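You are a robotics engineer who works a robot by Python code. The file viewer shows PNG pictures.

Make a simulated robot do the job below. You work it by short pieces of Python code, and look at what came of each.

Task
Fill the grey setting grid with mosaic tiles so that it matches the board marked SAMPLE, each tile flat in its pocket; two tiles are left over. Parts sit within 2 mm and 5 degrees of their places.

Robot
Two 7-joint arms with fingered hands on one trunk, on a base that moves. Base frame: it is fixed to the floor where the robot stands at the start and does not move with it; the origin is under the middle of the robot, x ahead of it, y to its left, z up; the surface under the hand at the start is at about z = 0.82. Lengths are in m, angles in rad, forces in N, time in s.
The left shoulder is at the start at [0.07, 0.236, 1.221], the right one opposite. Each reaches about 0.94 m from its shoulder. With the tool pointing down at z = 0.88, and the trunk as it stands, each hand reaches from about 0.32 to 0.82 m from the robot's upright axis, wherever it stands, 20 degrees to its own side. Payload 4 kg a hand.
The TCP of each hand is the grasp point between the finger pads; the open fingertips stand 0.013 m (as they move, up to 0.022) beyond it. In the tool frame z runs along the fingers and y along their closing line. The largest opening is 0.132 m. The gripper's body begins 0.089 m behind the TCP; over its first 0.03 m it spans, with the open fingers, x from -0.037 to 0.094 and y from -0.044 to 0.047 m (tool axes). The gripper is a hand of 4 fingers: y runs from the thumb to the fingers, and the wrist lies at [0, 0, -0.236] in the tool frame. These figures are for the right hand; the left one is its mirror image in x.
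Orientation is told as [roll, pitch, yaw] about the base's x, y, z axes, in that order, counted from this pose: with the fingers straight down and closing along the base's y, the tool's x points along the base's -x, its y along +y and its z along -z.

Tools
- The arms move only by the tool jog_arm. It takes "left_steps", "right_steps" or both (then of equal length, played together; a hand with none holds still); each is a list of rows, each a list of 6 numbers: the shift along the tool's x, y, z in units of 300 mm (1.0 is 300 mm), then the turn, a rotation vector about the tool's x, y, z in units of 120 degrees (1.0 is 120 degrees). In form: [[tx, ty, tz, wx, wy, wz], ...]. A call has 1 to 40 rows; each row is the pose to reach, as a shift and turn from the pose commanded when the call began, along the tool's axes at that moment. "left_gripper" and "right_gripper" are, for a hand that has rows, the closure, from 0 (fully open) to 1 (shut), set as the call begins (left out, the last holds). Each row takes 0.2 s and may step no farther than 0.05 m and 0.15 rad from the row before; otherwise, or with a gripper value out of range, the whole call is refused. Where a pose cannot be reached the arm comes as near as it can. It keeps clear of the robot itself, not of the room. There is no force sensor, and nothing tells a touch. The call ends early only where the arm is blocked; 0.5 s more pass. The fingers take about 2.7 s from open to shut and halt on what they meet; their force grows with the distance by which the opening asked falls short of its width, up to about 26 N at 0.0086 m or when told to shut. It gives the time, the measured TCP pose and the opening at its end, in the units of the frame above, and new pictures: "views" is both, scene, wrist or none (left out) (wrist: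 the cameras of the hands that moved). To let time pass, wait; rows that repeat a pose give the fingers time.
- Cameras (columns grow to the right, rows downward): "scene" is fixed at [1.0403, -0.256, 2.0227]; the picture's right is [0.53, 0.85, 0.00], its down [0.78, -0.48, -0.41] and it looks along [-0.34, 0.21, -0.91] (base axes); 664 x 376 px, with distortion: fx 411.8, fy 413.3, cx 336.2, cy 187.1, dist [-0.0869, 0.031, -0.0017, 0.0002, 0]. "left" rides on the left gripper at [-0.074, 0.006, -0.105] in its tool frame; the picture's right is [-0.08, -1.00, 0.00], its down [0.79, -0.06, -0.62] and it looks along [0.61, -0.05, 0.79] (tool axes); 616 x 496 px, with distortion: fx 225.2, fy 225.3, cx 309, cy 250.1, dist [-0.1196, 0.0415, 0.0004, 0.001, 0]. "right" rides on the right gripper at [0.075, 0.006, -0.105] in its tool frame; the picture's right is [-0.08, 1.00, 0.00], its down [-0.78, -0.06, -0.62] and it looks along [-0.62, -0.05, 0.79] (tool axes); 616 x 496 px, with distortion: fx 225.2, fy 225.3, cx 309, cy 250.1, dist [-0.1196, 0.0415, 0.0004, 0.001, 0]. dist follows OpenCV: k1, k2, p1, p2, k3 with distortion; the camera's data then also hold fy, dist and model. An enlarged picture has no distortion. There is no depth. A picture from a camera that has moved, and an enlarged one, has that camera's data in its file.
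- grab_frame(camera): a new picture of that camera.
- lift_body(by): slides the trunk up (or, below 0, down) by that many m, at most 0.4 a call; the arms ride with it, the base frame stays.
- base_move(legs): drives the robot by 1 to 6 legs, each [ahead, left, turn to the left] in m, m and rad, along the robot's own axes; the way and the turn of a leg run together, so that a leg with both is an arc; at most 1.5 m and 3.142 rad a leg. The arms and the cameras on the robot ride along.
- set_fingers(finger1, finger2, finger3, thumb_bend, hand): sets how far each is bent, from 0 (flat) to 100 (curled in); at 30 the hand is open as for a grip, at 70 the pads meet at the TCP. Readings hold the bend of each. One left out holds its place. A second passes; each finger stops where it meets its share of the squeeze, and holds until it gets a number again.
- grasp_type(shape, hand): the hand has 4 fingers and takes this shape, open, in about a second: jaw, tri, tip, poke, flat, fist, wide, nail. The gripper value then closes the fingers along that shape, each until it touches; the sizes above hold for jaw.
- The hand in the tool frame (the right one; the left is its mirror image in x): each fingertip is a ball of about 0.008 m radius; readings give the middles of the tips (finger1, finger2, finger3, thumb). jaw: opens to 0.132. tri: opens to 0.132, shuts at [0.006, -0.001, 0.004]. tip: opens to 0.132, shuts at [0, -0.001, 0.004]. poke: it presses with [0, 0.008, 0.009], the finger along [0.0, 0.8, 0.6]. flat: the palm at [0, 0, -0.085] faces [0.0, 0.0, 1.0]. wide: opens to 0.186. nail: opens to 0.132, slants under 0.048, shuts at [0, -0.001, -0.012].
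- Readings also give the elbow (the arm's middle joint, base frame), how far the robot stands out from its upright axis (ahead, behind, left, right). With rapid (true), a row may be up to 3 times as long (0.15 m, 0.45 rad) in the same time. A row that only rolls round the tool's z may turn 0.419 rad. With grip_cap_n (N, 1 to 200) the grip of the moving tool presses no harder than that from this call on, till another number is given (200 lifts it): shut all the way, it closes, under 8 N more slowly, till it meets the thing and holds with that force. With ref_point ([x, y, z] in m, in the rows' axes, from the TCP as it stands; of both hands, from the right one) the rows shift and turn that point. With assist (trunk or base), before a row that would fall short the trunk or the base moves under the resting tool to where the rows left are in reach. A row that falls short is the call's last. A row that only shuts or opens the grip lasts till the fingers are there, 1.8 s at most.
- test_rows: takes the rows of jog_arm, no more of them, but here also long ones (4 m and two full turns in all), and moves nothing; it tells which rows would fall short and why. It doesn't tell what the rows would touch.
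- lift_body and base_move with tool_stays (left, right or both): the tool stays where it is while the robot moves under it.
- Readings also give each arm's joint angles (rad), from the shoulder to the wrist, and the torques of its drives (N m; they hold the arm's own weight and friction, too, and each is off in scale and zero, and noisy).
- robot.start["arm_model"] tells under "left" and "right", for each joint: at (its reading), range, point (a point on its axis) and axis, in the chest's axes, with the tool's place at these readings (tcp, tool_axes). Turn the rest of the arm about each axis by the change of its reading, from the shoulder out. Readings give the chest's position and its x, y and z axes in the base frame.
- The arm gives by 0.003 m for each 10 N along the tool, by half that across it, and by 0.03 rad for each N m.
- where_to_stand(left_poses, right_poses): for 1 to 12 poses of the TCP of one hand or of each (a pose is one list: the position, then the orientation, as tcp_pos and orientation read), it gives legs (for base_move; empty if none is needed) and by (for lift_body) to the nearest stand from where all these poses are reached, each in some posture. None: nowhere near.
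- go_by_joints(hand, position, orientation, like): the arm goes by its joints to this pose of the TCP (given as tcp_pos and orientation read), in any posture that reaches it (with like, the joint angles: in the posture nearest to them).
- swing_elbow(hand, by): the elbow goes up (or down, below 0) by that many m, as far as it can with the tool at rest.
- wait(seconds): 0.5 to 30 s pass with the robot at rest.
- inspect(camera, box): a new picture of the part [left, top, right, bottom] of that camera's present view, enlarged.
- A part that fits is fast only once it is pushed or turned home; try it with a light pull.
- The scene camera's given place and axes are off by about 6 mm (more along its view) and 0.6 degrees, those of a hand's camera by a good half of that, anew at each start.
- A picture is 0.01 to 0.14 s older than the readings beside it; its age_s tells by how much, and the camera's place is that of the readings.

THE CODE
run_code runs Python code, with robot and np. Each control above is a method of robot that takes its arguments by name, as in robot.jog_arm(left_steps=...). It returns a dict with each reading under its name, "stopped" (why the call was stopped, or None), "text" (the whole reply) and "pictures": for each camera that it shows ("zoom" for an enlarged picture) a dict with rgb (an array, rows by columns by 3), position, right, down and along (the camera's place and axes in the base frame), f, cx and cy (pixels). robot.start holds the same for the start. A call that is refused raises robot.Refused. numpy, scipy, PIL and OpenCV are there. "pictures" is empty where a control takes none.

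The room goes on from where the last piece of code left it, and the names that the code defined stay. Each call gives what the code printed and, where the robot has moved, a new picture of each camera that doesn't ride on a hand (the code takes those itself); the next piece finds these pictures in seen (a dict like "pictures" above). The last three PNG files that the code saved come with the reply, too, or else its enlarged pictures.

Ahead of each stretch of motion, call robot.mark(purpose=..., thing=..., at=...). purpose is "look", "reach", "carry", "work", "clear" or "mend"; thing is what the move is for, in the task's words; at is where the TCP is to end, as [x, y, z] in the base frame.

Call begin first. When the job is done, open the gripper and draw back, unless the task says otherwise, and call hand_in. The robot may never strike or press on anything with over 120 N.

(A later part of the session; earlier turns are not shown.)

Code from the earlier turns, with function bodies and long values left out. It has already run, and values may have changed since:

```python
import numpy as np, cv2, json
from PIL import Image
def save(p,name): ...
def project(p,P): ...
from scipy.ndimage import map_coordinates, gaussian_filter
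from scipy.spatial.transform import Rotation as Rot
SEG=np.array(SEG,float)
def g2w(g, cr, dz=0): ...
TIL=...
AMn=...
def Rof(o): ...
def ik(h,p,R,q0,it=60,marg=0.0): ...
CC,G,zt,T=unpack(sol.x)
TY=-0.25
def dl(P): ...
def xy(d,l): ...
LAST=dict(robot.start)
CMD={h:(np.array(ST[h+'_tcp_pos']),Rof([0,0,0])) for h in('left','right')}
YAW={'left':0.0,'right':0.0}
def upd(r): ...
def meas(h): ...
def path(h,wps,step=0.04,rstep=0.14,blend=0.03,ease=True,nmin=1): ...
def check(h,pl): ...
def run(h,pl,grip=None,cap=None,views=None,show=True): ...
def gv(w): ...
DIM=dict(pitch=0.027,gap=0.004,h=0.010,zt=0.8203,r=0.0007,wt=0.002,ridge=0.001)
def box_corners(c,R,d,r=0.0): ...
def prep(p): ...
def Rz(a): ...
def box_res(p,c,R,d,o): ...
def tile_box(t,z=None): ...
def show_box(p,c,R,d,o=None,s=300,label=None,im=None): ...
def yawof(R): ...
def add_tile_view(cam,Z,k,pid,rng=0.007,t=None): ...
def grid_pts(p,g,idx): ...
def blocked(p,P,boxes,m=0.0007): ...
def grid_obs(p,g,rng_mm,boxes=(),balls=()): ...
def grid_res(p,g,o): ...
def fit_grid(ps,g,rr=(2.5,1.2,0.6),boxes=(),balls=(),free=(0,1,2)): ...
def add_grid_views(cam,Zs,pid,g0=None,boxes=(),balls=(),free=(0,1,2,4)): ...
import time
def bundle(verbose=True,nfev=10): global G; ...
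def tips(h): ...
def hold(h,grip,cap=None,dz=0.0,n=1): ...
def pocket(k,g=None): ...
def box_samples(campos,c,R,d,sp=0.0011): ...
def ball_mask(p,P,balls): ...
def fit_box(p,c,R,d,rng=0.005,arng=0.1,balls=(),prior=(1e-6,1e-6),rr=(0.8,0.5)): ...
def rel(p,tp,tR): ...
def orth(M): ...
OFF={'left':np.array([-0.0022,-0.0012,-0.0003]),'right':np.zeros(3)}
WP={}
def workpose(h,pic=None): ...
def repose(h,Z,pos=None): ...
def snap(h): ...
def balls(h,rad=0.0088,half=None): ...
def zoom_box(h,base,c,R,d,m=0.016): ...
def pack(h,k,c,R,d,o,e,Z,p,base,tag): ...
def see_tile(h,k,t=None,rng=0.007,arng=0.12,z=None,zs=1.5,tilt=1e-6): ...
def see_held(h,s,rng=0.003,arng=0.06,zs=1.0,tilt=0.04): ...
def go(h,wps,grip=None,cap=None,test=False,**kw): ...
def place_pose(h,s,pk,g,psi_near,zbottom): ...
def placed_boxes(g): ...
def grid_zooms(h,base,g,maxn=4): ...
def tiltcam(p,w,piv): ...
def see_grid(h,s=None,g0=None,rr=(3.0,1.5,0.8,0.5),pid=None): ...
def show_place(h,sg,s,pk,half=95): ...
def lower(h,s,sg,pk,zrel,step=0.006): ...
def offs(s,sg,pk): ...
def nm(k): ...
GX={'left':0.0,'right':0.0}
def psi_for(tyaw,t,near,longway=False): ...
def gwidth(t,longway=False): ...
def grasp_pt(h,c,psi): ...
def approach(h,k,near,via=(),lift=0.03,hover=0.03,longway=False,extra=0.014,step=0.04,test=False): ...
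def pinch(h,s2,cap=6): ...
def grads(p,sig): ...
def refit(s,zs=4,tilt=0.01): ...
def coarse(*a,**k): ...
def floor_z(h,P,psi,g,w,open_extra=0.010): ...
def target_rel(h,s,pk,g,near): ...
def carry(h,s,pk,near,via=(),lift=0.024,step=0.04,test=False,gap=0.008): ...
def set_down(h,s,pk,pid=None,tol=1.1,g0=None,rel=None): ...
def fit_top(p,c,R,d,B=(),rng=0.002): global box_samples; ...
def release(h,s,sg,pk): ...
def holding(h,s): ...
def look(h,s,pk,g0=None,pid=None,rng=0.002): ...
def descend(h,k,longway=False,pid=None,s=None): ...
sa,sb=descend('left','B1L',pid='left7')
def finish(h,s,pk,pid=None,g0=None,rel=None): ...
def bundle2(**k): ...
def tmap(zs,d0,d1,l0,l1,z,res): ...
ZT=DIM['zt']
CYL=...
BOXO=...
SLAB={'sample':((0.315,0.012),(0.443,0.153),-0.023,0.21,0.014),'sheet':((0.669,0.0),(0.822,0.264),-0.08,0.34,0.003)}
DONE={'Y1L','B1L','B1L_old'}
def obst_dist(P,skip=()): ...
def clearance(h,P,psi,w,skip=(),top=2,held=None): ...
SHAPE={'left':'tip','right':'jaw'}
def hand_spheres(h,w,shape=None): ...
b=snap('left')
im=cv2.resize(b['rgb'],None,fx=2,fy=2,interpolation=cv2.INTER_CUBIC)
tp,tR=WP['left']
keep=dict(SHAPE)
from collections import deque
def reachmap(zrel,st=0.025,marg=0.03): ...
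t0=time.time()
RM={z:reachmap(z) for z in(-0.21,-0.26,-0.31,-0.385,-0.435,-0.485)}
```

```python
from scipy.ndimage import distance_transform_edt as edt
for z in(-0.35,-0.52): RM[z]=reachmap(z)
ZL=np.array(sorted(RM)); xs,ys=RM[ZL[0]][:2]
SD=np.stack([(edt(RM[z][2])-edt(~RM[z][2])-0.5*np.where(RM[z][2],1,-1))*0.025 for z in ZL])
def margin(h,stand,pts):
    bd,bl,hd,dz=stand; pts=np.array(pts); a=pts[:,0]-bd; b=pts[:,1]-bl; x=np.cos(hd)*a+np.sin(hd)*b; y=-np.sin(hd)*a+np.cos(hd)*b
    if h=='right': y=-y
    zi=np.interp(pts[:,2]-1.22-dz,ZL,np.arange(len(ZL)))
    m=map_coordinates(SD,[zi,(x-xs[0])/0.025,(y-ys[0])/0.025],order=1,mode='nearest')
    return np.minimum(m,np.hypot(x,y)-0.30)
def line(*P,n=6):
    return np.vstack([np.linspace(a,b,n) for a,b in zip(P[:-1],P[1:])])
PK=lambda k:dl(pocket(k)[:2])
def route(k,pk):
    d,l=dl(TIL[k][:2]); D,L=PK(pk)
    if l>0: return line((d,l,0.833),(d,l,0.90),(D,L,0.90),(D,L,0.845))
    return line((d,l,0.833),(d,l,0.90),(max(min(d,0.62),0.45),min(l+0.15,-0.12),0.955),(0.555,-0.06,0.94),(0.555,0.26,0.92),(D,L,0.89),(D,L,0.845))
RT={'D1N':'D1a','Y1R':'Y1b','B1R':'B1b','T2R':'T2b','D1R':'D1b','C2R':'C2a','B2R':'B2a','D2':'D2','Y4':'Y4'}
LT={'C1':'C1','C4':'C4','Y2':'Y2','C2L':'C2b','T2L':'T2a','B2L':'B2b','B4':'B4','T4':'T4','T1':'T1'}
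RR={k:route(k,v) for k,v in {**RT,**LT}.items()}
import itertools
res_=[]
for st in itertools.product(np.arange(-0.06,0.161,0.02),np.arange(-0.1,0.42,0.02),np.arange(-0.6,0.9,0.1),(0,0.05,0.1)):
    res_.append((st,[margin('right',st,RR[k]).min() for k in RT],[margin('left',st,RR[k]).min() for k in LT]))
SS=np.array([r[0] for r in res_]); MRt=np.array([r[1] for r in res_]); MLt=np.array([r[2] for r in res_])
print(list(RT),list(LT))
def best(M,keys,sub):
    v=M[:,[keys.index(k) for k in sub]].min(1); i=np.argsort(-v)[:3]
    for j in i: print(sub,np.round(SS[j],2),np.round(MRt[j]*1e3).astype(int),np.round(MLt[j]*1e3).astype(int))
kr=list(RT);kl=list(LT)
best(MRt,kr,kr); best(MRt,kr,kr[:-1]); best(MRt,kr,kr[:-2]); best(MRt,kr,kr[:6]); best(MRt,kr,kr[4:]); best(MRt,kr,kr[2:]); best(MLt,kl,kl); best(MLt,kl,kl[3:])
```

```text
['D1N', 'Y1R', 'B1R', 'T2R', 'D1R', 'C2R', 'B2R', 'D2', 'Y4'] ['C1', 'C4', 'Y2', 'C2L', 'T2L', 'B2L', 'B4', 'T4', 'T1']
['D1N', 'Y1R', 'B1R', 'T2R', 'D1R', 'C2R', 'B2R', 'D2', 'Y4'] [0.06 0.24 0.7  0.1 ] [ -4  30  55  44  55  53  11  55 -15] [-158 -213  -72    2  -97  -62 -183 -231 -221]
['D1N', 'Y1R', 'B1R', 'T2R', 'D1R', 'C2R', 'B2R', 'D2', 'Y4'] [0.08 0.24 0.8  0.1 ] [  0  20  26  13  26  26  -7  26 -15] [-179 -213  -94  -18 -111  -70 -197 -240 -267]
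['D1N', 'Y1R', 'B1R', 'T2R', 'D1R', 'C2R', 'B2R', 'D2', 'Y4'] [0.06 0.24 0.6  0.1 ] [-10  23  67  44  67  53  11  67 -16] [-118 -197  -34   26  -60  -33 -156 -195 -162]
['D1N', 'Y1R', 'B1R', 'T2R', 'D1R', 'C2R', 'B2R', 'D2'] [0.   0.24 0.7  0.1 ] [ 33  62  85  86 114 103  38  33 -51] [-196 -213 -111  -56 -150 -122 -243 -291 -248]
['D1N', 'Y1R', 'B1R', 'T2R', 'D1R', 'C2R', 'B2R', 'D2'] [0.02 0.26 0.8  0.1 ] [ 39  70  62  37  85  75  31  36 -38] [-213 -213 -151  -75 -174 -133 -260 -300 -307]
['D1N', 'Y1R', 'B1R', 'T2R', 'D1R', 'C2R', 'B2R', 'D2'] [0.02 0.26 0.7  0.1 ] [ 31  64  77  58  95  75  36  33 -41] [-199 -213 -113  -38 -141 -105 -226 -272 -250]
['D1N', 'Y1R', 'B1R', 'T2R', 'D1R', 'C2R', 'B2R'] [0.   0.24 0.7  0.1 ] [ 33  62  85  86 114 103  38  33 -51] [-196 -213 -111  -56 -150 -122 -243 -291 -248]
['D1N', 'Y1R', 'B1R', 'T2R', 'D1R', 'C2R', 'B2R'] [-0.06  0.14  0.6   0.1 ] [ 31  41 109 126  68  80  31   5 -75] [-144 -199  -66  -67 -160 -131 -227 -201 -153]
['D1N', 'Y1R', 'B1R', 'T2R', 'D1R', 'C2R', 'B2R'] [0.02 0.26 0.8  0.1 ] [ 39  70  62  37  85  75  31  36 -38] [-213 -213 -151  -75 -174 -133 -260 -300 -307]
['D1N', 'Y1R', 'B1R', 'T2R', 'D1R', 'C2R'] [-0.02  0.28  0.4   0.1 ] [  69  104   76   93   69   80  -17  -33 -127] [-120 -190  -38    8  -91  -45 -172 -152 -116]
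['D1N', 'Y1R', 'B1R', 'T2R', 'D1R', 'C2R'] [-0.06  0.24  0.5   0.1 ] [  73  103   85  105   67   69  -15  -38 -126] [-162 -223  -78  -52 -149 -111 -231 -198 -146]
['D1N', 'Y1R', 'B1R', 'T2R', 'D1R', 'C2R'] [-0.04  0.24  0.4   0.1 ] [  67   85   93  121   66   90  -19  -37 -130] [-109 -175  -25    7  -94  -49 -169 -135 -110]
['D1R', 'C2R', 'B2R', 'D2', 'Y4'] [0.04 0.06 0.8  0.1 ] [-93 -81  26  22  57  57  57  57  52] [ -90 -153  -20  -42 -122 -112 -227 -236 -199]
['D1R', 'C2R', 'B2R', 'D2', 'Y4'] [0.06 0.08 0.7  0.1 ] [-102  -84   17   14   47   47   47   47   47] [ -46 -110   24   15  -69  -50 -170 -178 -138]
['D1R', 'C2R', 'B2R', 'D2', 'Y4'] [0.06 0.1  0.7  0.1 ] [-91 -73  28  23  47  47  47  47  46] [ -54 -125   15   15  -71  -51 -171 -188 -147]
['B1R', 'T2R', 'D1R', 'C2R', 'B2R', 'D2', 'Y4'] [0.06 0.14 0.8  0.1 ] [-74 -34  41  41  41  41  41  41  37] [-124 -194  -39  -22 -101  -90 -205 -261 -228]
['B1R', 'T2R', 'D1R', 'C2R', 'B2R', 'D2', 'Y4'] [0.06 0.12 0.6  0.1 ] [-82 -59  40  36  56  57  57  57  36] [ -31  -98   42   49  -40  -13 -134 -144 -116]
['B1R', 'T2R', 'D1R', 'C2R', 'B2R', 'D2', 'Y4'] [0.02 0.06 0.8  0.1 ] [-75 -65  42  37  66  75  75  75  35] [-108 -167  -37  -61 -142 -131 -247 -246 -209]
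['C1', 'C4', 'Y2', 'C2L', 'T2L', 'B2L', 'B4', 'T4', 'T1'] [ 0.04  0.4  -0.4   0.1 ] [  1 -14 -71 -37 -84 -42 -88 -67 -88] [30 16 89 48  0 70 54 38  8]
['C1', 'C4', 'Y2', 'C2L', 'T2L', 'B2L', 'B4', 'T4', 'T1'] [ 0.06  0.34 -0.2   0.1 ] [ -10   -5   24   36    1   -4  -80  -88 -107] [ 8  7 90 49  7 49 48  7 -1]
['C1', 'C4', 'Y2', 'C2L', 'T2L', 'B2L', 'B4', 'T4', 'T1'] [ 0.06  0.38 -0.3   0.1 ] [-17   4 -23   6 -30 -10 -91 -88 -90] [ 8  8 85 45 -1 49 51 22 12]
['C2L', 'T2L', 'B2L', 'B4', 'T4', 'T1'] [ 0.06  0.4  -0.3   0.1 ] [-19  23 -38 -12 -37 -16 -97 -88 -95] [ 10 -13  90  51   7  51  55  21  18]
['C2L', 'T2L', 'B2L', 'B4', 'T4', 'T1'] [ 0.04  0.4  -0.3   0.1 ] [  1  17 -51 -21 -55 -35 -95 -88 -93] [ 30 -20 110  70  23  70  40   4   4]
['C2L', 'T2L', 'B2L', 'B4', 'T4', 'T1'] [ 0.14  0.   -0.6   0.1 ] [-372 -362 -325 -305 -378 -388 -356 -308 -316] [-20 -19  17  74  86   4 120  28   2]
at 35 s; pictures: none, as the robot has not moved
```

```python
def path_clear(h,pl,w,skip=(),held=None):
    worst=(9,None,None); prev=(CMD[h][0],YAW[h])
    for i,(p,y) in enumerate(pl):
        for t in(0.33,0.66,1.0):
            P=prev[0]+(p-prev[0])*t+OFF[h]; v,k=clearance(h,P,prev[1]+(y-prev[1])*t,w,skip=tuple(skip)+('gridplate',),top=1,held=held)[0]
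            if v<worst[0]: worst=(v,k,i)
        prev=(p,y)
    return 'clearance %d mm to %s at row %d/%d'%(worst[0]*1e3,worst[1],worst[2],len(pl)),worst[0]
def V(d,l,z,*y): return tuple(np.r_[xy(d,l),z])+y
def approach(h,k,near,via=(),lift=0.03,hover=0.03,longway=False,extra=0.012,step=0.045,test=False,top=0.02,minclear=0.004,purpose='reach'):
    t=TIL[k]; psi=psi_for(t[2],t,near,longway); P=grasp_pt(h,tile_box(t)[0],psi); cur=CMD[h][0]+OFF[h]
    wps=[(cur+[0,0,lift],YAW[h])] if lift else []
    pts=[wps[-1][0] if wps else cur]+[np.array(v[:3],float) for v in via]+[P+[0,0,hover+top]]
    L=np.r_[0,np.cumsum([np.linalg.norm(b-a) for a,b in zip(pts[:-1],pts[1:])])]
    for v,q,s_ in zip(list(via)+[[]],pts[1:],L[1:]): wps.append((q,v[3] if len(v)>3 else YAW[h]+(psi-YAW[h])*s_/L[-1]))
    wps.append((P+[0,0,hover],psi))
    pl=path(h,[(np.array(p)-OFF[h],y) for p,y in wps],step=step,blend=0.022)
    if lift: pl=[(CMD[h][0]+[0,0,0.010],YAW[h])]+[q for q in pl if np.linalg.norm(q[0]-CMD[h][0])>0.014]
    w=gwidth(t,longway)+extra; txt,v=path_clear(h,pl,w,skip=(k,)); c=check(h,pl); print('approach',k,'psi',round(psi,2),txt,c)
    if test: return pl
    assert c.startswith('every row') and v>minclear
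    robot.mark(purpose=purpose,thing=nm(k),at=[float(a) for a in P])
    return run(h,pl,grip=gv(w))
def carry(h,s,pk,near,via=(),lift=0.03,step=0.04,test=False,gap=0.008,top=0.02,minclear=0.003):
    rel=target_rel(h,s,pk,G,near); P,psi=place_pose(h,s,pk,G,near,G[4]+max(rel,0.003)+gap); cur=CMD[h][0]+OFF[h]
    wps=[(cur+[0,0,lift],YAW[h])] if lift else []
    pts=[wps[-1][0] if wps else cur]+[np.array(v[:3],float) for v in via]+[P+[0,0,top]]
    L=np.r_[0,np.cumsum([np.linalg.norm(b-a) for a,b in zip(pts[:-1],pts[1:])])]
    for v,q,s_ in zip(list(via)+[[]],pts[1:],L[1:]): wps.append((q,v[3] if len(v)>3 else YAW[h]+(psi-YAW[h])*s_/L[-1]))
    wps.append((P,psi))
    pl=path(h,[(np.array(p)-OFF[h],y) for p,y in wps],step=step,blend=0.018)
    if lift: pl=[(CMD[h][0]+[0,0,0.007],YAW[h])]+[q for q in pl if np.linalg.norm(q[0]-CMD[h][0])>0.011]
    w=np.abs(s['locR'][1])@s['d']; txt,v=path_clear(h,pl[1:],w,skip=(s['k'],),held=s)
    c=check(h,pl); print('carry',s['k'],'psi',round(psi,2),'release %.1f mm over the shoulder;'%(rel*1e3),txt,c)
    if test: return pl
    assert c.startswith('every row') and v>minclear
    robot.mark(purpose='carry',thing=nm(s['k']),at=[float(a) for a in P-[0,0,gap]])
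    DONE.add(s['k'])
    return run(h,pl)
approach('left','C1',0.51,via=[V(0.47,0.34,0.90)],lift=0.04,top=0.03)
sa=see_tile('left','C1'); Image.fromarray(sa['im']).save('a.png'); save(sa['base'],'b.png')
```

```text
approach C1 psi 0.51 clearance 3 mm to gridplate at row 0/11 every row is in reach
Traceback (most recent call last):
  File "code49", line 41, in <module>
    approach('left','C1',0.51,via=[V(0.47,0.34,0.90)],lift=0.04,top=0.03)
    ~~~~~~~~^^^^^^^^^^^^^^^^^^^^^^^^^^^^^^^^^^^^^^^^^^^^^^^^^^^^^^^^^^^^^
  File "code49", line 22, in approach
    assert c.startswith('every row') and v>minclear
           ^^^^^^^^^^^^^^^^^^^^^^^^^^^^^^^^^^^^^^^^
AssertionError
at 35 s; pictures: scene
```

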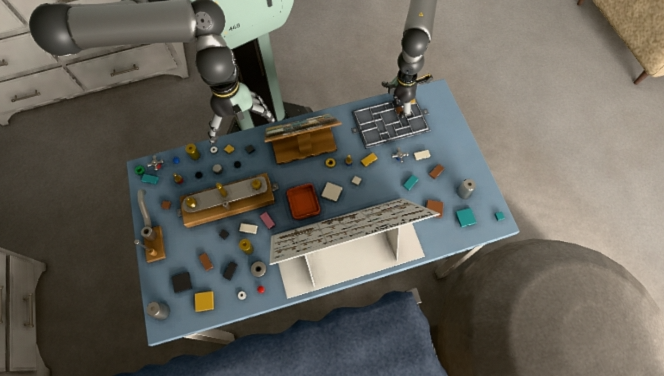

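```python
def clearance(h,P,psi,w,skip=(),top=2,held=None):
    S=hand_spheres(h,w); Q=S[:,:3]@Rof([0,0,psi]).T+P; rad=S[:,3]
    if held is not None:
        C=box_corners(held['loc'],held['locR'],held['d']); Q=np.vstack([Q,C@Rof([0,0,psi]).T+P]); rad=np.r_[rad,np.zeros(8)]
    o=obst_dist(Q,skip); r=sorted(((float((v-rad).min()),k) for k,v in o.items() if k not in skip))
    return r[:top]
BOXO['gridplate']=(0.317,0.47,0.286,0.517,0,0.006); BOXO['gridtop']=(0.326,0.463,0.292,0.51,0,0.016)
def path_clear(h,pl,w,skip=(),held=None):
    worst=(9,None,None); prev=(CMD[h][0],YAW[h])
    for i,(p,y) in enumerate(pl):
        for t in(0.33,0.66,1.0):
            P=prev[0]+(p-prev[0])*t+OFF[h]; ends=np.linalg.norm(P-OFF[h]-CMD[h][0])<0.02 or (held is not None and np.linalg.norm(P-OFF[h]-pl[-1][0])<0.01)
            v,k=clearance(h,P,prev[1]+(y-prev[1])*t,w,skip=tuple(skip)+(('gridplate','gridtop') if ends else ()),top=1,held=held)[0]
            if v<worst[0]: worst=(v,k,i)
        prev=(p,y)
    return 'clearance %d mm to %s at row %d/%d'%(worst[0]*1e3,worst[1],worst[2],len(pl)),worst[0]
approach('left','C1',0.51,via=[V(0.47,0.34,0.90)],lift=0.04,top=0.03)
sa=see_tile('left','C1'); Image.fromarray(sa['im']).save('a.png'); save(sa['base'],'b.png')
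```

```text
approach C1 psi 0.51 clearance 20 mm to gridtop at row 1/11 every row is in reach
left t 37.9 rows 11 pos [0.6118 0.0744 0.8632] err mm [ 0.4 -0.1  0.9] rot err [ 0.0021  0.0023 -0.0011] w 0.0347 q [ 1.76  0.17 -2.06  1.26 -1.18  0.31 -1.52] stopped None
C1 lying [0.6074 0.0709 0.8248] yaw -1.0671 tilt [0. 0.] n 92/105 e 0.02 in tool mm [ 2.7 -1.3 37.2]
at 38 s; pictures: scene, a.png, b.png
```

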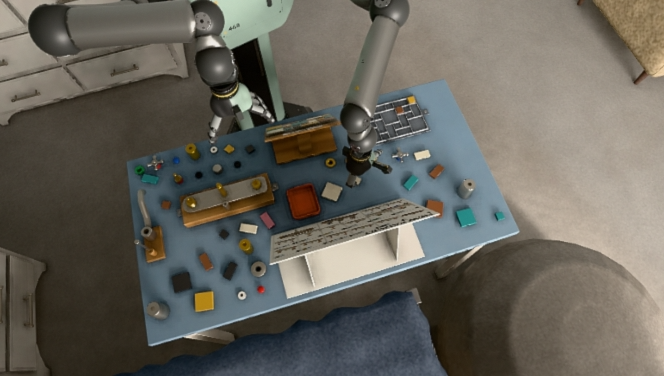

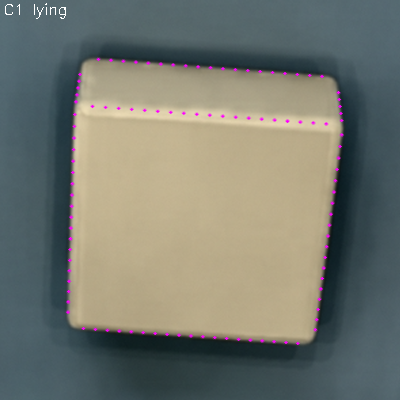

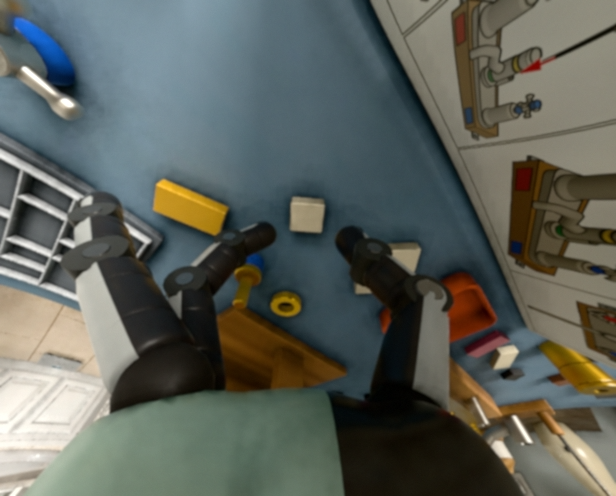

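```python
def pick(h,k,s=None,longway=False,pid=None,cap=6,xtol=0.0022):
    sa,sb=descend(h,k,longway=longway,pid=pid,s=s)
    if sb['loc'][2]>0.0086 or abs(sb['loc'][0]-GX[h])>xtol:
        print('adjust'); P=grasp_pt(h,sb['c'],YAW[h]); P[2]=min(P[2],WP[h][0][2]); go(h,[(P,YAW[h])])
        sb=see_tile(h,k,t=list(sb['c'][:2])+[yawof(sb['R'])]+TIL[k][3:],z=sb['c'][2]-DIM['h']/2,rng=0.003,arng=0.03,zs=1.0)
    Image.fromarray(np.hstack([sa['im'],sb['im']])).save('b.png')
    assert sb['loc'][2]<0.0088 and sb['e']<0.2 and abs(sb['loc'][0]-GX[h])<0.003,'not placed for the pinch'
    sc=pinch(h,sb,cap); Image.fromarray(np.hstack([sa['im'],sb['im'],sc['im']])).save('b.png')
    assert holding(h,sc) and sc['e']<0.2 and sc['loc'][2]<0.0089,'pinch not sure'
    return sc
sc=pick('left','C1',s=sa,pid='left9')
carry('left',sc,'C1',1.32,via=[V(0.50,0.30,0.895)],lift=0.04)
ok,se,sg,q=finish('left',sc,'C1',pid='left10')
```

```text
left t 39.3 rows 5 pos [0.6071 0.0707 0.8348] err mm [-1.9 -2.4  2.6] rot err [-0.0013 -0.0018  0.0059] w 0.0352 q [ 1.71  0.16 -2.08  1.25 -1.14  0.27 -1.52] stopped None
[[-0.0232, 0.102, -0.0124], [0.0003, 0.0253, 0.0053], [0.0225, 0.1027, -0.0127], [0.0001, -0.0265, 0.0043]] [20.17, 0.16, 5.64, -0.47, -0.14, 0.1, 0.05]
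C1 lying [0.6086 0.0731 0.8234] yaw -1.0665 tilt [0. 0.] n 91/105 e 0.02 in tool mm [-2.2  0.2  8.5]
left t 40.0 rows 1 pos [0.6083 0.07   0.8359] err mm [-0.7 -3.1  3.7] rot err [-0.0061 -0.0034  0.0049] w 0.0257 q [ 1.71  0.17 -2.08  1.26 -1.14  0.27 -1.52] stopped None
[[-0.0232, 0.102, -0.0124], [-0.0005, 0.0203, 0.0052], [0.0225, 0.1027, -0.0127], [-0.0005, -0.0228, 0.004]] [1.0, 63.0, 1.0, 62.0]
left t 40.8 rows 1 pos [0.6082 0.0703 0.8356] err mm [-0.8 -2.8  3.4] rot err [-0.0061 -0.0034  0.0049] w 0.0206 q [ 1.71  0.17 -2.08  1.26 -1.14  0.27 -1.52] stopped None
[[-0.0236, 0.0945, -0.0052], [0.0003, 0.0165, 0.0042], [0.0226, 0.0952, -0.0048], [0.0002, -0.0208, 0.0023]] [10.0, 66.0, 9.0, 63.0]
C1 held [0.6099 0.071  0.8234] yaw -1.0541 tilt [0.003 0.003] n 68/105 e 0.02 in tool mm [-2.2 -2.3  8.5]
carry C1 psi 1.31 release 0.4 mm over the shoulder; clearance 5 mm to Y2 at row 0/10 every row is in reach
left t 43.4 rows 11 pos [0.444  0.2573 0.8553] err mm [-0.9 -0.5 -0. ] rot err [-0.0012 -0.0007 -0.0012] w 0.0207 q [ 1.81  0.9  -2.04  2.09 -1.25 -0.01 -0.67] stopped None
C1 held [0.4455 0.2585 0.8466] yaw -0.2146 tilt [-0.029  0.008] n 58/105 e 0.06 in tool mm [-2.6 -2.2  8.4]
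grid [ 0.4796  0.2905 -0.248   0.027   0.8314] vs G mm [-2.  -0.3  0.8] dyaw -0.0012 tilt [-0.0003  0.0001] n 194 e 0.073
tile off pocket: d 1.80 l 1.09 mm, yaw 1.92 deg, underside above wall shoulder 10.3 mm
left t 44.6 rows 4 pos [0.441  0.2577 0.8454] err mm [-1.8  0.4  0.2] rot err [-0.0023  0.0028  0.0022] w 0.0207 q [ 1.79  0.89 -2.05  2.09 -1.23 -0.03 -0.7 ] stopped None
C1 held [0.4435 0.2578 0.8364] yaw -0.2418 tilt [-0.028  0.014] n 61/105 e 0.04 in tool mm [-2.5 -2.3  8.4]
grid [ 0.48    0.2911 -0.2462  0.027   0.8308] vs G mm [-1.6  0.2  0.2] dyaw 0.0007 tilt [-0.0009 -0.0017] n 161 e 0.077
tile off pocket: d -0.27 l -0.62 mm, yaw 0.25 deg, underside above wall shoulder 0.7 mm
left t 46.3 rows 1 pos [0.441  0.2577 0.8455] err mm [-1.8  0.4  0.3] rot err [-0.0035  0.0021  0.0012] w 0.0356 q [ 1.79  0.89 -2.05  2.09 -1.23 -0.03 -0.7 ] stopped None
C1 in C1 [0.4439 0.2581 0.8316] yaw -0.2447 tilt [0.001 0.017] n 61/76 e 0.02 in tool mm [-3.  -2.6 13.3]
tile off pocket: d 0.06 l -0.20 mm, yaw 0.08 deg, underside above wall shoulder -4.2 mm
at 46 s; pictures: scene, b.png, a.png
```

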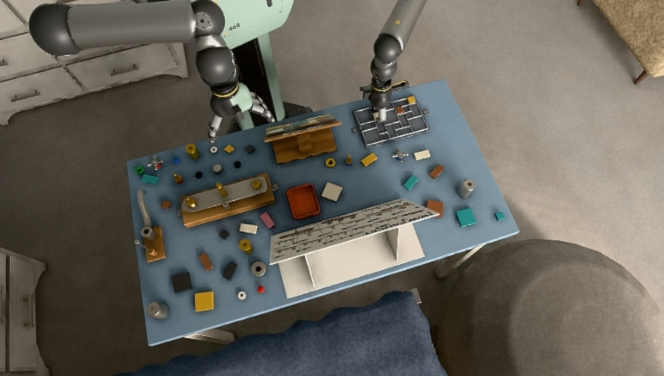

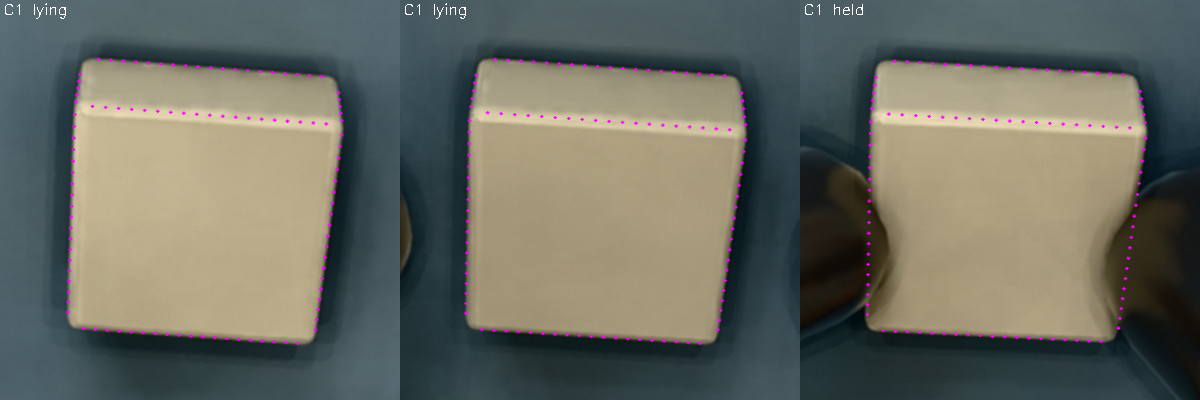

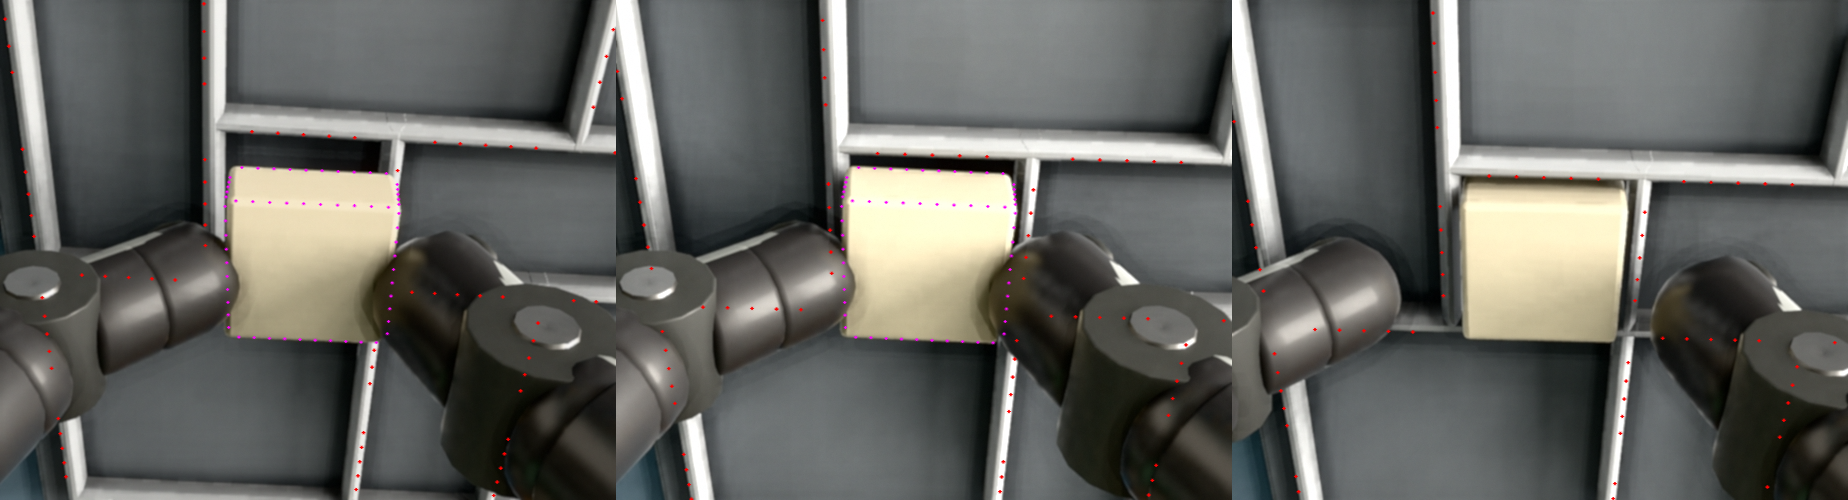

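```python
WALLH=0.0044; GX['left']=0.0007
def balls(h,rad=0.0088,half=None):
    p,R=WP[h]; F=np.array(LAST[h+'_fingertips'])
    if half is None: yf,yt=F[1][1],F[3][1]
    else: yf,yt=half[0]+half[1]+0.0065,half[0]-half[1]-0.0075
    t=np.array([0,yt,0.003]); B=[(t,rad+0.0012),(t+[0,-0.003,-0.008],rad+0.0015),(t+[0,-0.008,-0.018],rad+0.004),(t+[0,-0.016,-0.028],rad+0.005),(t+[0,-0.026,-0.04],0.016)]
    for i,x in ((1,0),(0,np.sign(F[0][0])*0.023),(2,np.sign(F[2][0])*0.023)):
        if i!=1 and SHAPE[h]!='jaw': continue
        f=np.array([x,yf if i==1 else min(yf,F[i][1]+0.001),0.0053])
        B+=[(f,rad),(f+[0,0.007,-0.005],rad),(f+[0,0.014,-0.010],rad+0.001),(f+[0,0.024,-0.018],0.013),(f+[0,0.034,-0.032],0.013)]
    return [(R@b+p,r) for b,r in B]
def floor_z(h,P,psi,g,w,open_extra=0.010):
    R=Rof([0,0,psi]); B=[]
    for e in (-0.0018,open_extra/2):
        B+=[(np.array([0,-0.001+w/2+e+0.008,0.0053]),0.008),(np.array([0,-0.001-w/2-e-0.0095,0.0035]),0.0097)]
        if SHAPE[h]=='jaw': B+=[(np.array([sx*0.023,-0.001+w/2+e+0.008,0.0053]),0.008) for sx in(-1,1)]
    if SHAPE[h]=='tip': B+=[(np.array([sx*0.023,y,z]),0.008) for sx in(-1,1) for y,z in((0.076,0.005),(0.085,0.001),(0.093,-0.004))]
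    pts=[g2w(g,s[0]+(s[1]-s[0])*np.linspace(0,1,14)[:,None],0.001) for s in SEG]
    for c,Rb,d in placed_boxes(g):
        a,b=np.meshgrid(np.linspace(-.5,.5,19)*(d[0]+0.001),np.linspace(-.5,.5,19)*(d[1]+0.001)); pts.append(np.stack([a.ravel(),b.ravel(),0*a.ravel()+d[2]/2],1)@Rb.T+c)
    pts=np.vstack(pts); best=-1
    for b,r in B:
        q=R@b; dd=np.linalg.norm(pts[:,:2]-(P[:2]+q[:2]),axis=1); m=dd<r
        if m.any(): best=max(best,(pts[m,2]+np.sqrt(r*r-dd[m]**2)).max()-q[2])
    return best+0.0003
def pinch(h,s2,cap=6):
    w=np.abs(s2['locR'][1])@s2['d']-np.abs(s2['locR'][1]).sum()*0+0; w=min(s2['d'][:2],key=lambda a:abs(a-w))
    r=hold(h,gv(w-0.0065),cap=cap,n=4); print(r[h+'_fingertips'],r[h+'_bend'])
    if r[h+'_width']>w-0.0008:
        r=hold(h,gv(w-0.0065),cap=cap); print(r[h+'_fingertips'],r[h+'_bend'])
    s=dict(s2); s['loc']=np.array([s2['loc'][0],-0.001,s2['loc'][2]])
    return see_held(h,s,rng=0.003,zs=0.4,tilt=0.015)
def hwidth(s):
    w=np.abs(s['locR'][1])@s['d']; return min(s['d'][:2],key=lambda a:abs(a-w))
def holding(h,s): return LAST[h+'_width']>hwidth(s)-0.0052
go('left',[(WP['left'][0]+[0,0,0.05],YAW['left'])],step=0.025)
robot.mark(purpose='reach',thing=nm('C4'),at=[float(a) for a in tile_box(TIL['C4'])[0]+[0,0,0.008]])
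upd(robot.grasp_type(shape='jaw',hand='left')); SHAPE['left']='jaw'
approach('left','C4',0.64,via=[V(0.50,0.31,0.915),V(0.56,0.20,0.91)],lift=0,top=0.035,extra=0.011)
print(LAST['left_fingertips'])
sa=see_tile('left','C4'); Image.fromarray(sa['im']).save('a.png'); save(sa['base'],'b.png')
```

```text
left t 47.5 rows 4 pos [0.4427 0.2553 0.8951] err mm [-0.1 -2.  -0.1] rot err [-0.0041  0.0002  0.0012] w 0.0355 q [ 1.95  0.89 -2.08  2.14 -1.27  0.09 -0.66] stopped None
approach C4 psi 0.64 clearance 20 mm to tray at row 9/10 every row is in reach
left t 51.0 rows 10 pos [ 0.6016 -0.0156  0.863 ] err mm [-2.9 -3.7  0.7] rot err [ 0.002  -0.001   0.0015] w 0.0616 q [ 1.75 -0.05 -2.08  1.12 -1.17  0.38 -1.29] stopped None
[[-0.0233, 0.0382, 0.0054], [0.0001, 0.038, 0.0046], [0.0223, 0.0387, 0.0044], [0.0002, -0.0413, 0.0037]]
C4 lying [ 0.6014 -0.0121  0.8255] yaw -0.9306 tilt [0. 0.] n 163/165 e 0.03 in tool mm [ 0.2  1.2 36.5]
at 51 s; pictures: scene, a.png, b.png
```

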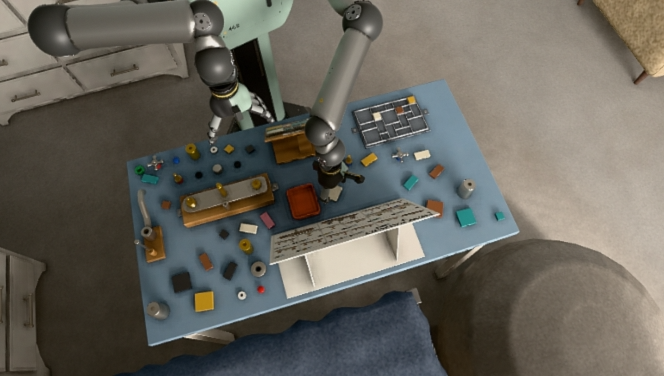

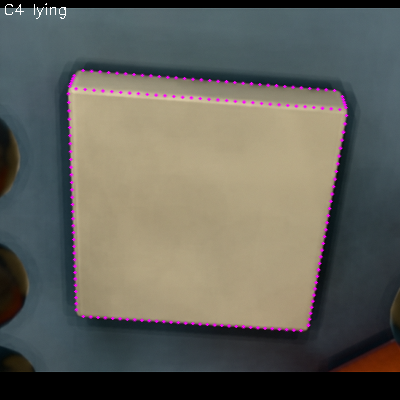

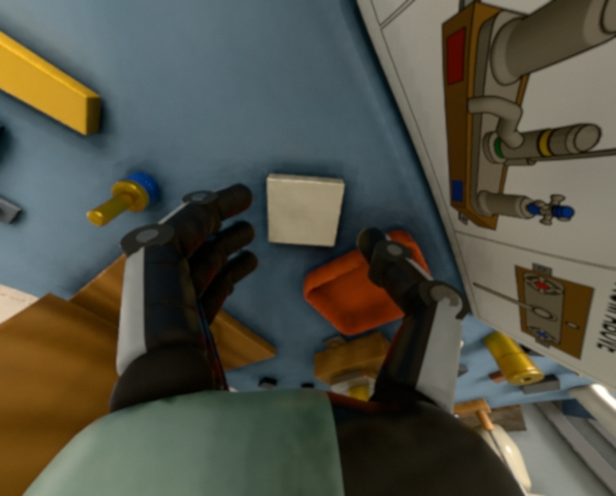

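```python
sc=pick('left','C4',s=sa,pid='left11')
carry('left',sc,'C4',1.32,via=[V(0.56,0.20,0.905),V(0.49,0.30,0.895)],lift=0.05)
print(LAST['left_fingertips'])
sd,sg,v,worst=look('left',sc,'C4'); Image.fromarray(show_place('left',sg,sd,'C4',100)).save('a.png')
```

```text
left t 52.2 rows 5 pos [ 0.6024 -0.0108  0.8345] err mm [-1.  -1.2  2. ] rot err [ 0.0012 -0.0016 -0.0012] w 0.0617 q [ 1.7  -0.05 -2.1   1.1  -1.13  0.35 -1.3 ] stopped None
[[-0.0233, 0.0382, 0.0054], [-0.0006, 0.0392, 0.0051], [0.0223, 0.0387, 0.0044], [0.0002, -0.0413, 0.0037]] [20.46, -0.37, 5.31, -1.31, 0.01, 0.19, 0.0]
C4 lying [ 0.6011 -0.0137  0.8235] yaw -0.9295 tilt [0. 0.] n 161/165 e 0.03 in tool mm [ 1.8 -2.2  8.8]
adjust
left t 52.9 rows 1 pos [ 0.6017 -0.012   0.8331] err mm [-1.4 -0.9  2.3] rot err [ 0.0052  0.0014 -0.0012] w 0.0615 q [ 1.7  -0.06 -2.11  1.09 -1.14  0.36 -1.31] stopped None
C4 lying [ 0.6008 -0.0141  0.8219] yaw -0.9297 tilt [0. 0.] n 163/165 e 0.03 in tool mm [ 1.2 -1.4  8.5]
left t 54.2 rows 4 pos [ 0.6008 -0.0132  0.8344] err mm [-2.3 -2.1  3.6] rot err [ 0.0044  0.0008 -0.0012] w 0.0471 q [ 1.7  -0.06 -2.11  1.1  -1.14  0.35 -1.3 ] stopped None
[[-0.0226, 0.0307, 0.0046], [0.0003, 0.0301, 0.0045], [0.0232, 0.0311, 0.0051], [0.0006, -0.0329, 0.0029]] [56.0, 56.0, 56.0, 56.0]
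C4 held [ 0.6014 -0.0132  0.822 ] yaw -0.9347 tilt [0.    0.002] n 125/165 e 0.03 in tool mm [ 0.2 -1.   8.4]
carry C4 psi 1.33 release 0.2 mm over the shoulder; clearance 14 mm to tray at row 0/10 every row is in reach
left t 57.0 rows 11 pos [0.5011 0.2044 0.8534] err mm [-1.2  0.5 -1.9] rot err [ 0.0015  0.0058 -0.0011] w 0.0458 q [ 1.8   0.66 -2.04  1.87 -1.21  0.08 -0.64] stopped None
[[-0.0226, 0.0307, 0.0046], [0.0003, 0.0301, 0.0045], [0.0232, 0.0311, 0.0051], [0.0004, -0.0327, 0.0036]]
C4 held [0.5016 0.2027 0.8464] yaw -0.2449 tilt [-0.001 -0.016] n 99/165 e 0.02 in tool mm [-0.3 -1.5  8.6]
grid [ 0.4803  0.2903 -0.2454  0.027   0.8316] vs G mm [-1.3 -0.5  1. ] dyaw 0.0015 tilt [ 0.0007 -0.0018] n 129 e 0.07
tile off pocket: d 1.45 l 1.24 mm, yaw 0.02 deg, underside above wall shoulder 9.9 mm
at 57 s; pictures: scene, b.png, a.png
```

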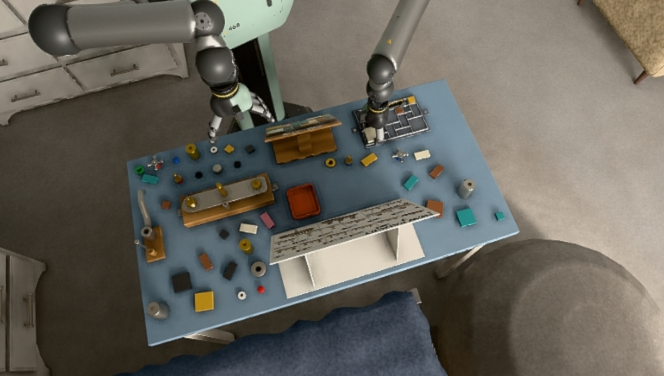

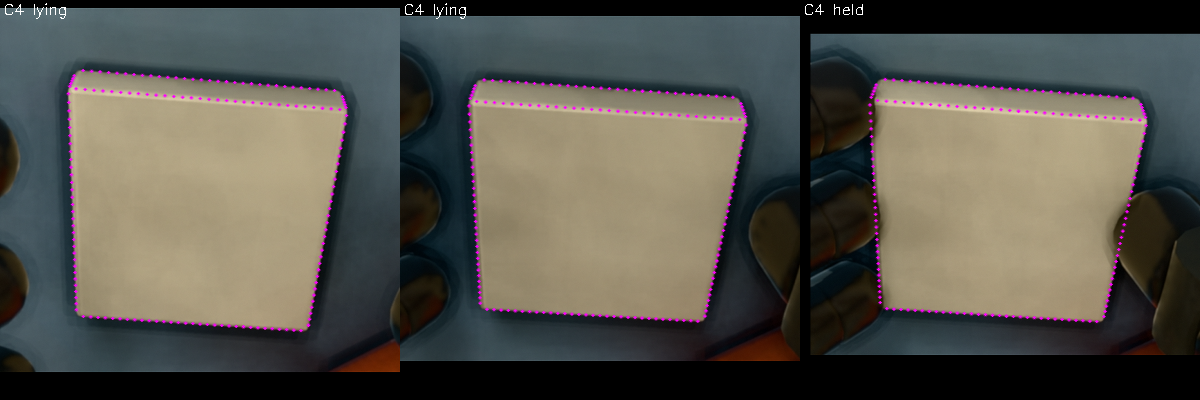

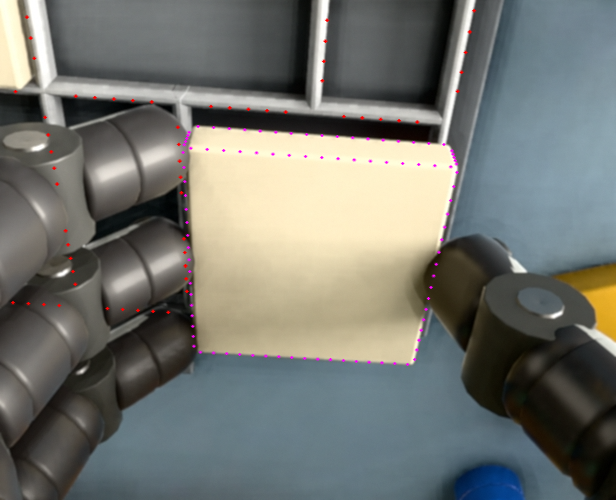

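```python
ok,se,sg,q=finish('left',sd,'C4',pid='left12')
if q: Image.fromarray(q['im']).save('b.png')
```

```text
C4 held [0.5018 0.2018 0.8449] yaw -0.2488 tilt [0.011 0.01 ] n 100/165 e 0.02 in tool mm [ 0.5 -1.9 10.1]
grid [ 0.4803  0.2903 -0.2453  0.027   0.8316] vs G mm [-1.3 -0.5  1. ] dyaw 0.0015 tilt [ 0.0006 -0.0017] n 129 e 0.07
tile off pocket: d 1.92 l 0.38 mm, yaw -0.20 deg, underside above wall shoulder 8.4 mm
left t 58.3 rows 4 pos [0.4977 0.2028 0.8457] err mm [-2.7 -1.2  0.1] rot err [-0.0029  0.0007  0.0044] w 0.0458 q [ 1.78  0.67 -2.05  1.87 -1.19  0.05 -0.63] stopped None
C4 held [0.5    0.2018 0.8352] yaw -0.2416 tilt [0.006 0.014] n 110/165 e 0.04 in tool mm [ 0.5 -2.  10. ]
grid [ 0.481   0.2911 -0.2453  0.027   0.8308] vs G mm [-0.6  0.3  0.2] dyaw 0.0016 tilt [ 0.0004 -0.003 ] n 119 e 0.072
tile off pocket: d -0.37 l -0.96 mm, yaw 0.21 deg, underside above wall shoulder -0.4 mm
left t 60.6 rows 1 pos [0.4991 0.2029 0.8452] err mm [-1.3 -1.1 -0.4] rot err [-0.0039  0.0009  0.0044] w 0.0609 q [ 1.78  0.67 -2.05  1.87 -1.19  0.05 -0.63] stopped None
C4 in C4 [0.4996 0.2013 0.8301] yaw -0.2448 tilt [0.008 0.026] n 124/124 e 0.04 in tool mm [ 1.1 -1.7 15.2]
tile off pocket: d -0.70 l -1.62 mm, yaw 0.02 deg, underside above wall shoulder -5.6 mm
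at 61 s; pictures: scene, a.png, b.png
```

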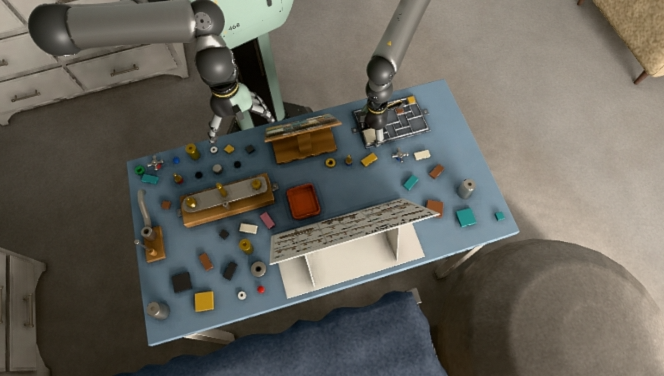

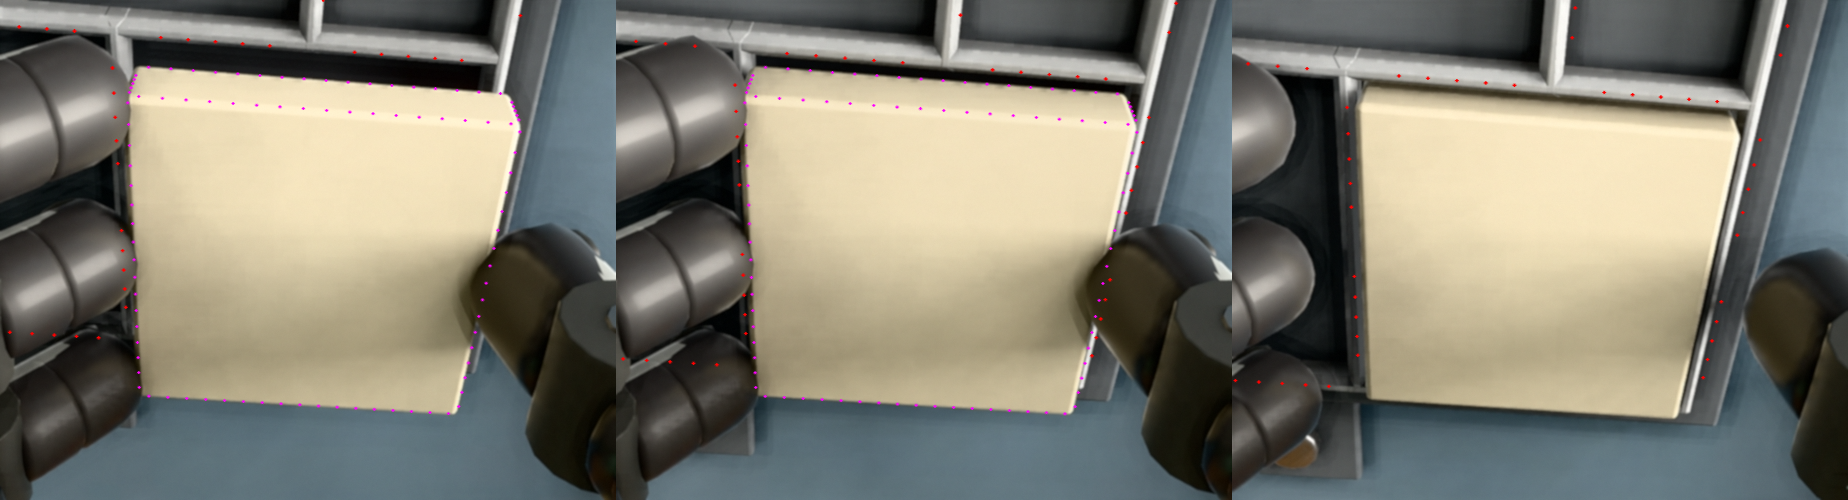

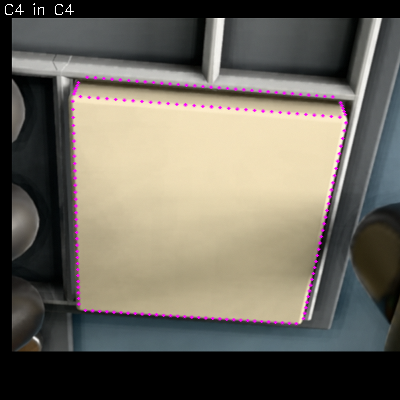

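```python
def canon(Z,box=(-0.32,0.32,-0.33,0.2),f=1100):
    xs_=np.arange(box[0],box[1],1/f); ys_=np.arange(box[2],box[3],1/f); X,Y=np.meshgrid(xs_,ys_)
    return cv2.remap(Z['rgb'],(X*Z['f']+Z['cx']).astype(np.float32),(Y*Z['f']+Z['cy']).astype(np.float32),cv2.INTER_LINEAR)
A=canon(sc['Z']);B=canon(sd['Z']);C=canon(se['Z'])
def ed(im): 
    g=cv2.GaussianBlur(np.log(im.astype(np.float32).mean(2)+15),(0,0),1.2); return np.clip(np.hypot(cv2.Sobel(g,cv2.CV_32F,1,0),cv2.Sobel(g,cv2.CV_32F,0,1))*500,0,255).astype(np.uint8)
Image.fromarray(np.hstack([np.stack([ed(A),ed(B),ed(B)],-1),np.stack([ed(B),ed(C),ed(C)],-1)])).save('a.png')
```

```text
at 61 s; pictures: a.png
```

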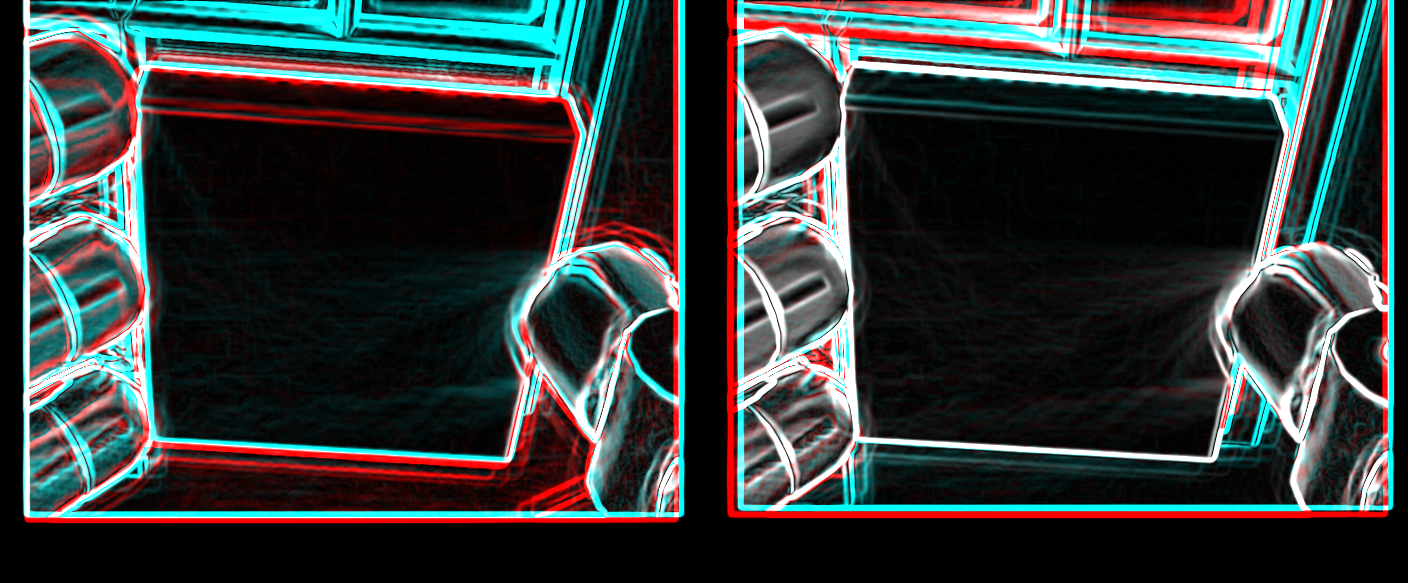

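```python
st=(0.05,0.11,0.7,0.1); print({k:int(margin('right',st,RR[k]).min()*1e3) for k in RT})
cur=WP['left'][0]
robot.mark(purpose='clear',thing=nm('C4'),at=[0.46,0.46,0.91])
go('left',[(cur+[0,0,0.05],YAW['left']),([0.46,0.46,0.91],YAW['left'])],step=0.045,blend=0.025)
BASE=np.array([0.,0.,0.]); TRUNK=0.0
def after_ride(r,dpose=None,dz=0.0):
    """the arms rode along: take the commanded poses anew from the readings"""
    global BASE
    ch=np.array(r['chest axes']); hd_read=r['robot x, y, heading'][2]; print('base',r['robot x, y, heading'],'chest',r['chest position'],ch[0],'stopped',r['stopped'])
    new=np.array([*r['robot x, y, heading']]); 
    for h in('left','right'):
        p,R=meas(h)
        if dpose is None: CMD[h]=(CMD[h][0]+[0,0,dz],CMD[h][1])
        else:
            YAW[h]+=dpose; CMD[h]=(np.r_[p[:2]-OFF[h][:2],CMD[h][0][2]],Rof([0,0,YAW[h]]))
        print(h,'pos',p,'err',np.round((p-CMD[h][0])*1e3,1),'rot err',np.round(Rot.from_matrix(R@CMD[h][1].T).as_rotvec(),4))
def drive(d,l,hd):
    global BASE
    tgt=np.r_[xy(d,l),hd+TY]; th=tgt[2]-BASE[2]; v=Rz(-BASE[2]-th/2)[:2,:2]@(tgt[:2]-BASE[:2])*((th/2)/np.sin(th/2) if abs(th)>1e-3 else 1)
    print('leg',np.round(v,3),round(th,3))
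    r=upd(robot.base_move(legs=[[float(v[0]),float(v[1]),float(th)]]))
    ch=np.array(r['chest axes']); hd=np.arctan2(ch[0][1],ch[0][0]); hr=r['robot x, y, heading'][2]; print('heading',hd,hr,'wanted',tgt)
    hd=(hd+hr)/2; after_ride(r,dpose=hd-BASE[2]); BASE=np.r_[r['robot x, y, heading'][:2],hd]; return r
robot.mark(purpose='reach',thing=nm('B2R'),at=[float(a) for a in tile_box(TIL['B2R'])[0]+[0,0,0.008]])
r=upd(robot.lift_body(by=0.1)); after_ride(r,dz=0.1)
r=drive(0.05,0.11,0.7); print(r['text'])
Rb=robot.grab_frame(camera='right')['pictures']['right']; save(Rb,'a.png')
```

```text
{'D1N': -77, 'Y1R': -59, 'B1R': 39, 'T2R': 37, 'D1R': 57, 'C2R': 57, 'B2R': 57, 'D2': 57, 'Y4': 33}
left t 63.2 rows 9 pos [0.4598 0.4614 0.9115] err mm [-2.4  0.2  1.2] rot err [-0.0044 -0.001   0.0044] w 0.0609 q [ 2.07  1.26 -2.16  1.81 -1.43  0.12 -1.29] stopped None
base [-0.0032, -0.0031, -0.0] chest [0.0039, 0.0017, 1.3149] [ 1.      0.     -0.0033] stopped None
left pos [0.4613 0.4606 1.011 ] err [-0.9 -0.6  0.7] rot err [-0.0039  0.0009  0.0044]
right pos [ 0.4503 -0.1811  1.2471] err [ 0.2  1.6 -0.9] rot err [-0.003  0.003  0.   ]
leg [0.096 0.076] 0.45
heading 0.4503651485221314 0.452 wanted [0.07566006 0.09421017 0.45      ]
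base [0.0751, 0.0934, 0.452] chest [0.0778, 0.0988, 1.3144] [ 0.9003  0.4353 -0.0037] stopped None
left pos [0.2893 0.7086 1.0108] err [-2.2 -1.2  0.5] rot err [-0.002  -0.0004  0.0022]
right pos [0.5587 0.1284 1.2465] err [ 0.   0.  -1.5] rot err [-0.0044  0.0023 -0.0012]
time: 67.2
left_tcp_pos: [0.2893, 0.7086, 1.0108]
left_orientation: [0.0, 0.002, 1.784]
left_width: 0.0609
left_shape: jaw
left_bend: [51.0, 52.0, 51.0, 52.0]
left_fingertips: [[-0.0228, 0.0392, 0.0048], [0.0005, 0.0376, 0.0049], [0.0231, 0.0394, 0.0049], [-0.0001, -0.0397, 0.0038]]
left_joint angles: [2.084, 1.258, -2.176, 1.815, -1.421, 0.12, -1.29]
left_joint torques: [13.06, -7.48, 8.37, 0.3, -0.19, 0.03, 0.04]
left_elbow: [0.0034, 0.6804, 1.3629]
right_tcp_pos: [0.5587, 0.1284, 1.2465]
right_orientation: [-0.003, 0.004, 0.45]
right_width: 0.1317
right_shape: jaw
right_bend: [30.0, 30.0, 30.0, 30.0]
right_fingertips: [[0.0234, 0.0738, 0.0046], [-0.0001, 0.0744, 0.0054], [-0.0232, 0.0738, 0.0058], [0.0006, -0.0751, 0.0039]]
right_joint angles: [2.482, 0.616, -1.974, 1.963, -1.463, 0.726, 1.234]
right_joint torques: [15.36, -3.39, 7.4, -3.41, -0.07, -0.04, -0.01]
right_elbow: [0.4936, -0.1628, 1.548]
trunk travel left (down, up): [-0.795, 0.145]
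robot x, y, heading: [0.0751, 0.0934, 0.452]
stands out: [0.536, 0.288, 0.636, 0.486]
chest position: [0.0778, 0.0988, 1.3144]
chest axes: [[0.9003, 0.4353, -0.0037], [-0.4353, 0.9003, -0.0019], [0.0026, 0.0033, 1.0]]
at 67 s; pictures: scene, a.png
```

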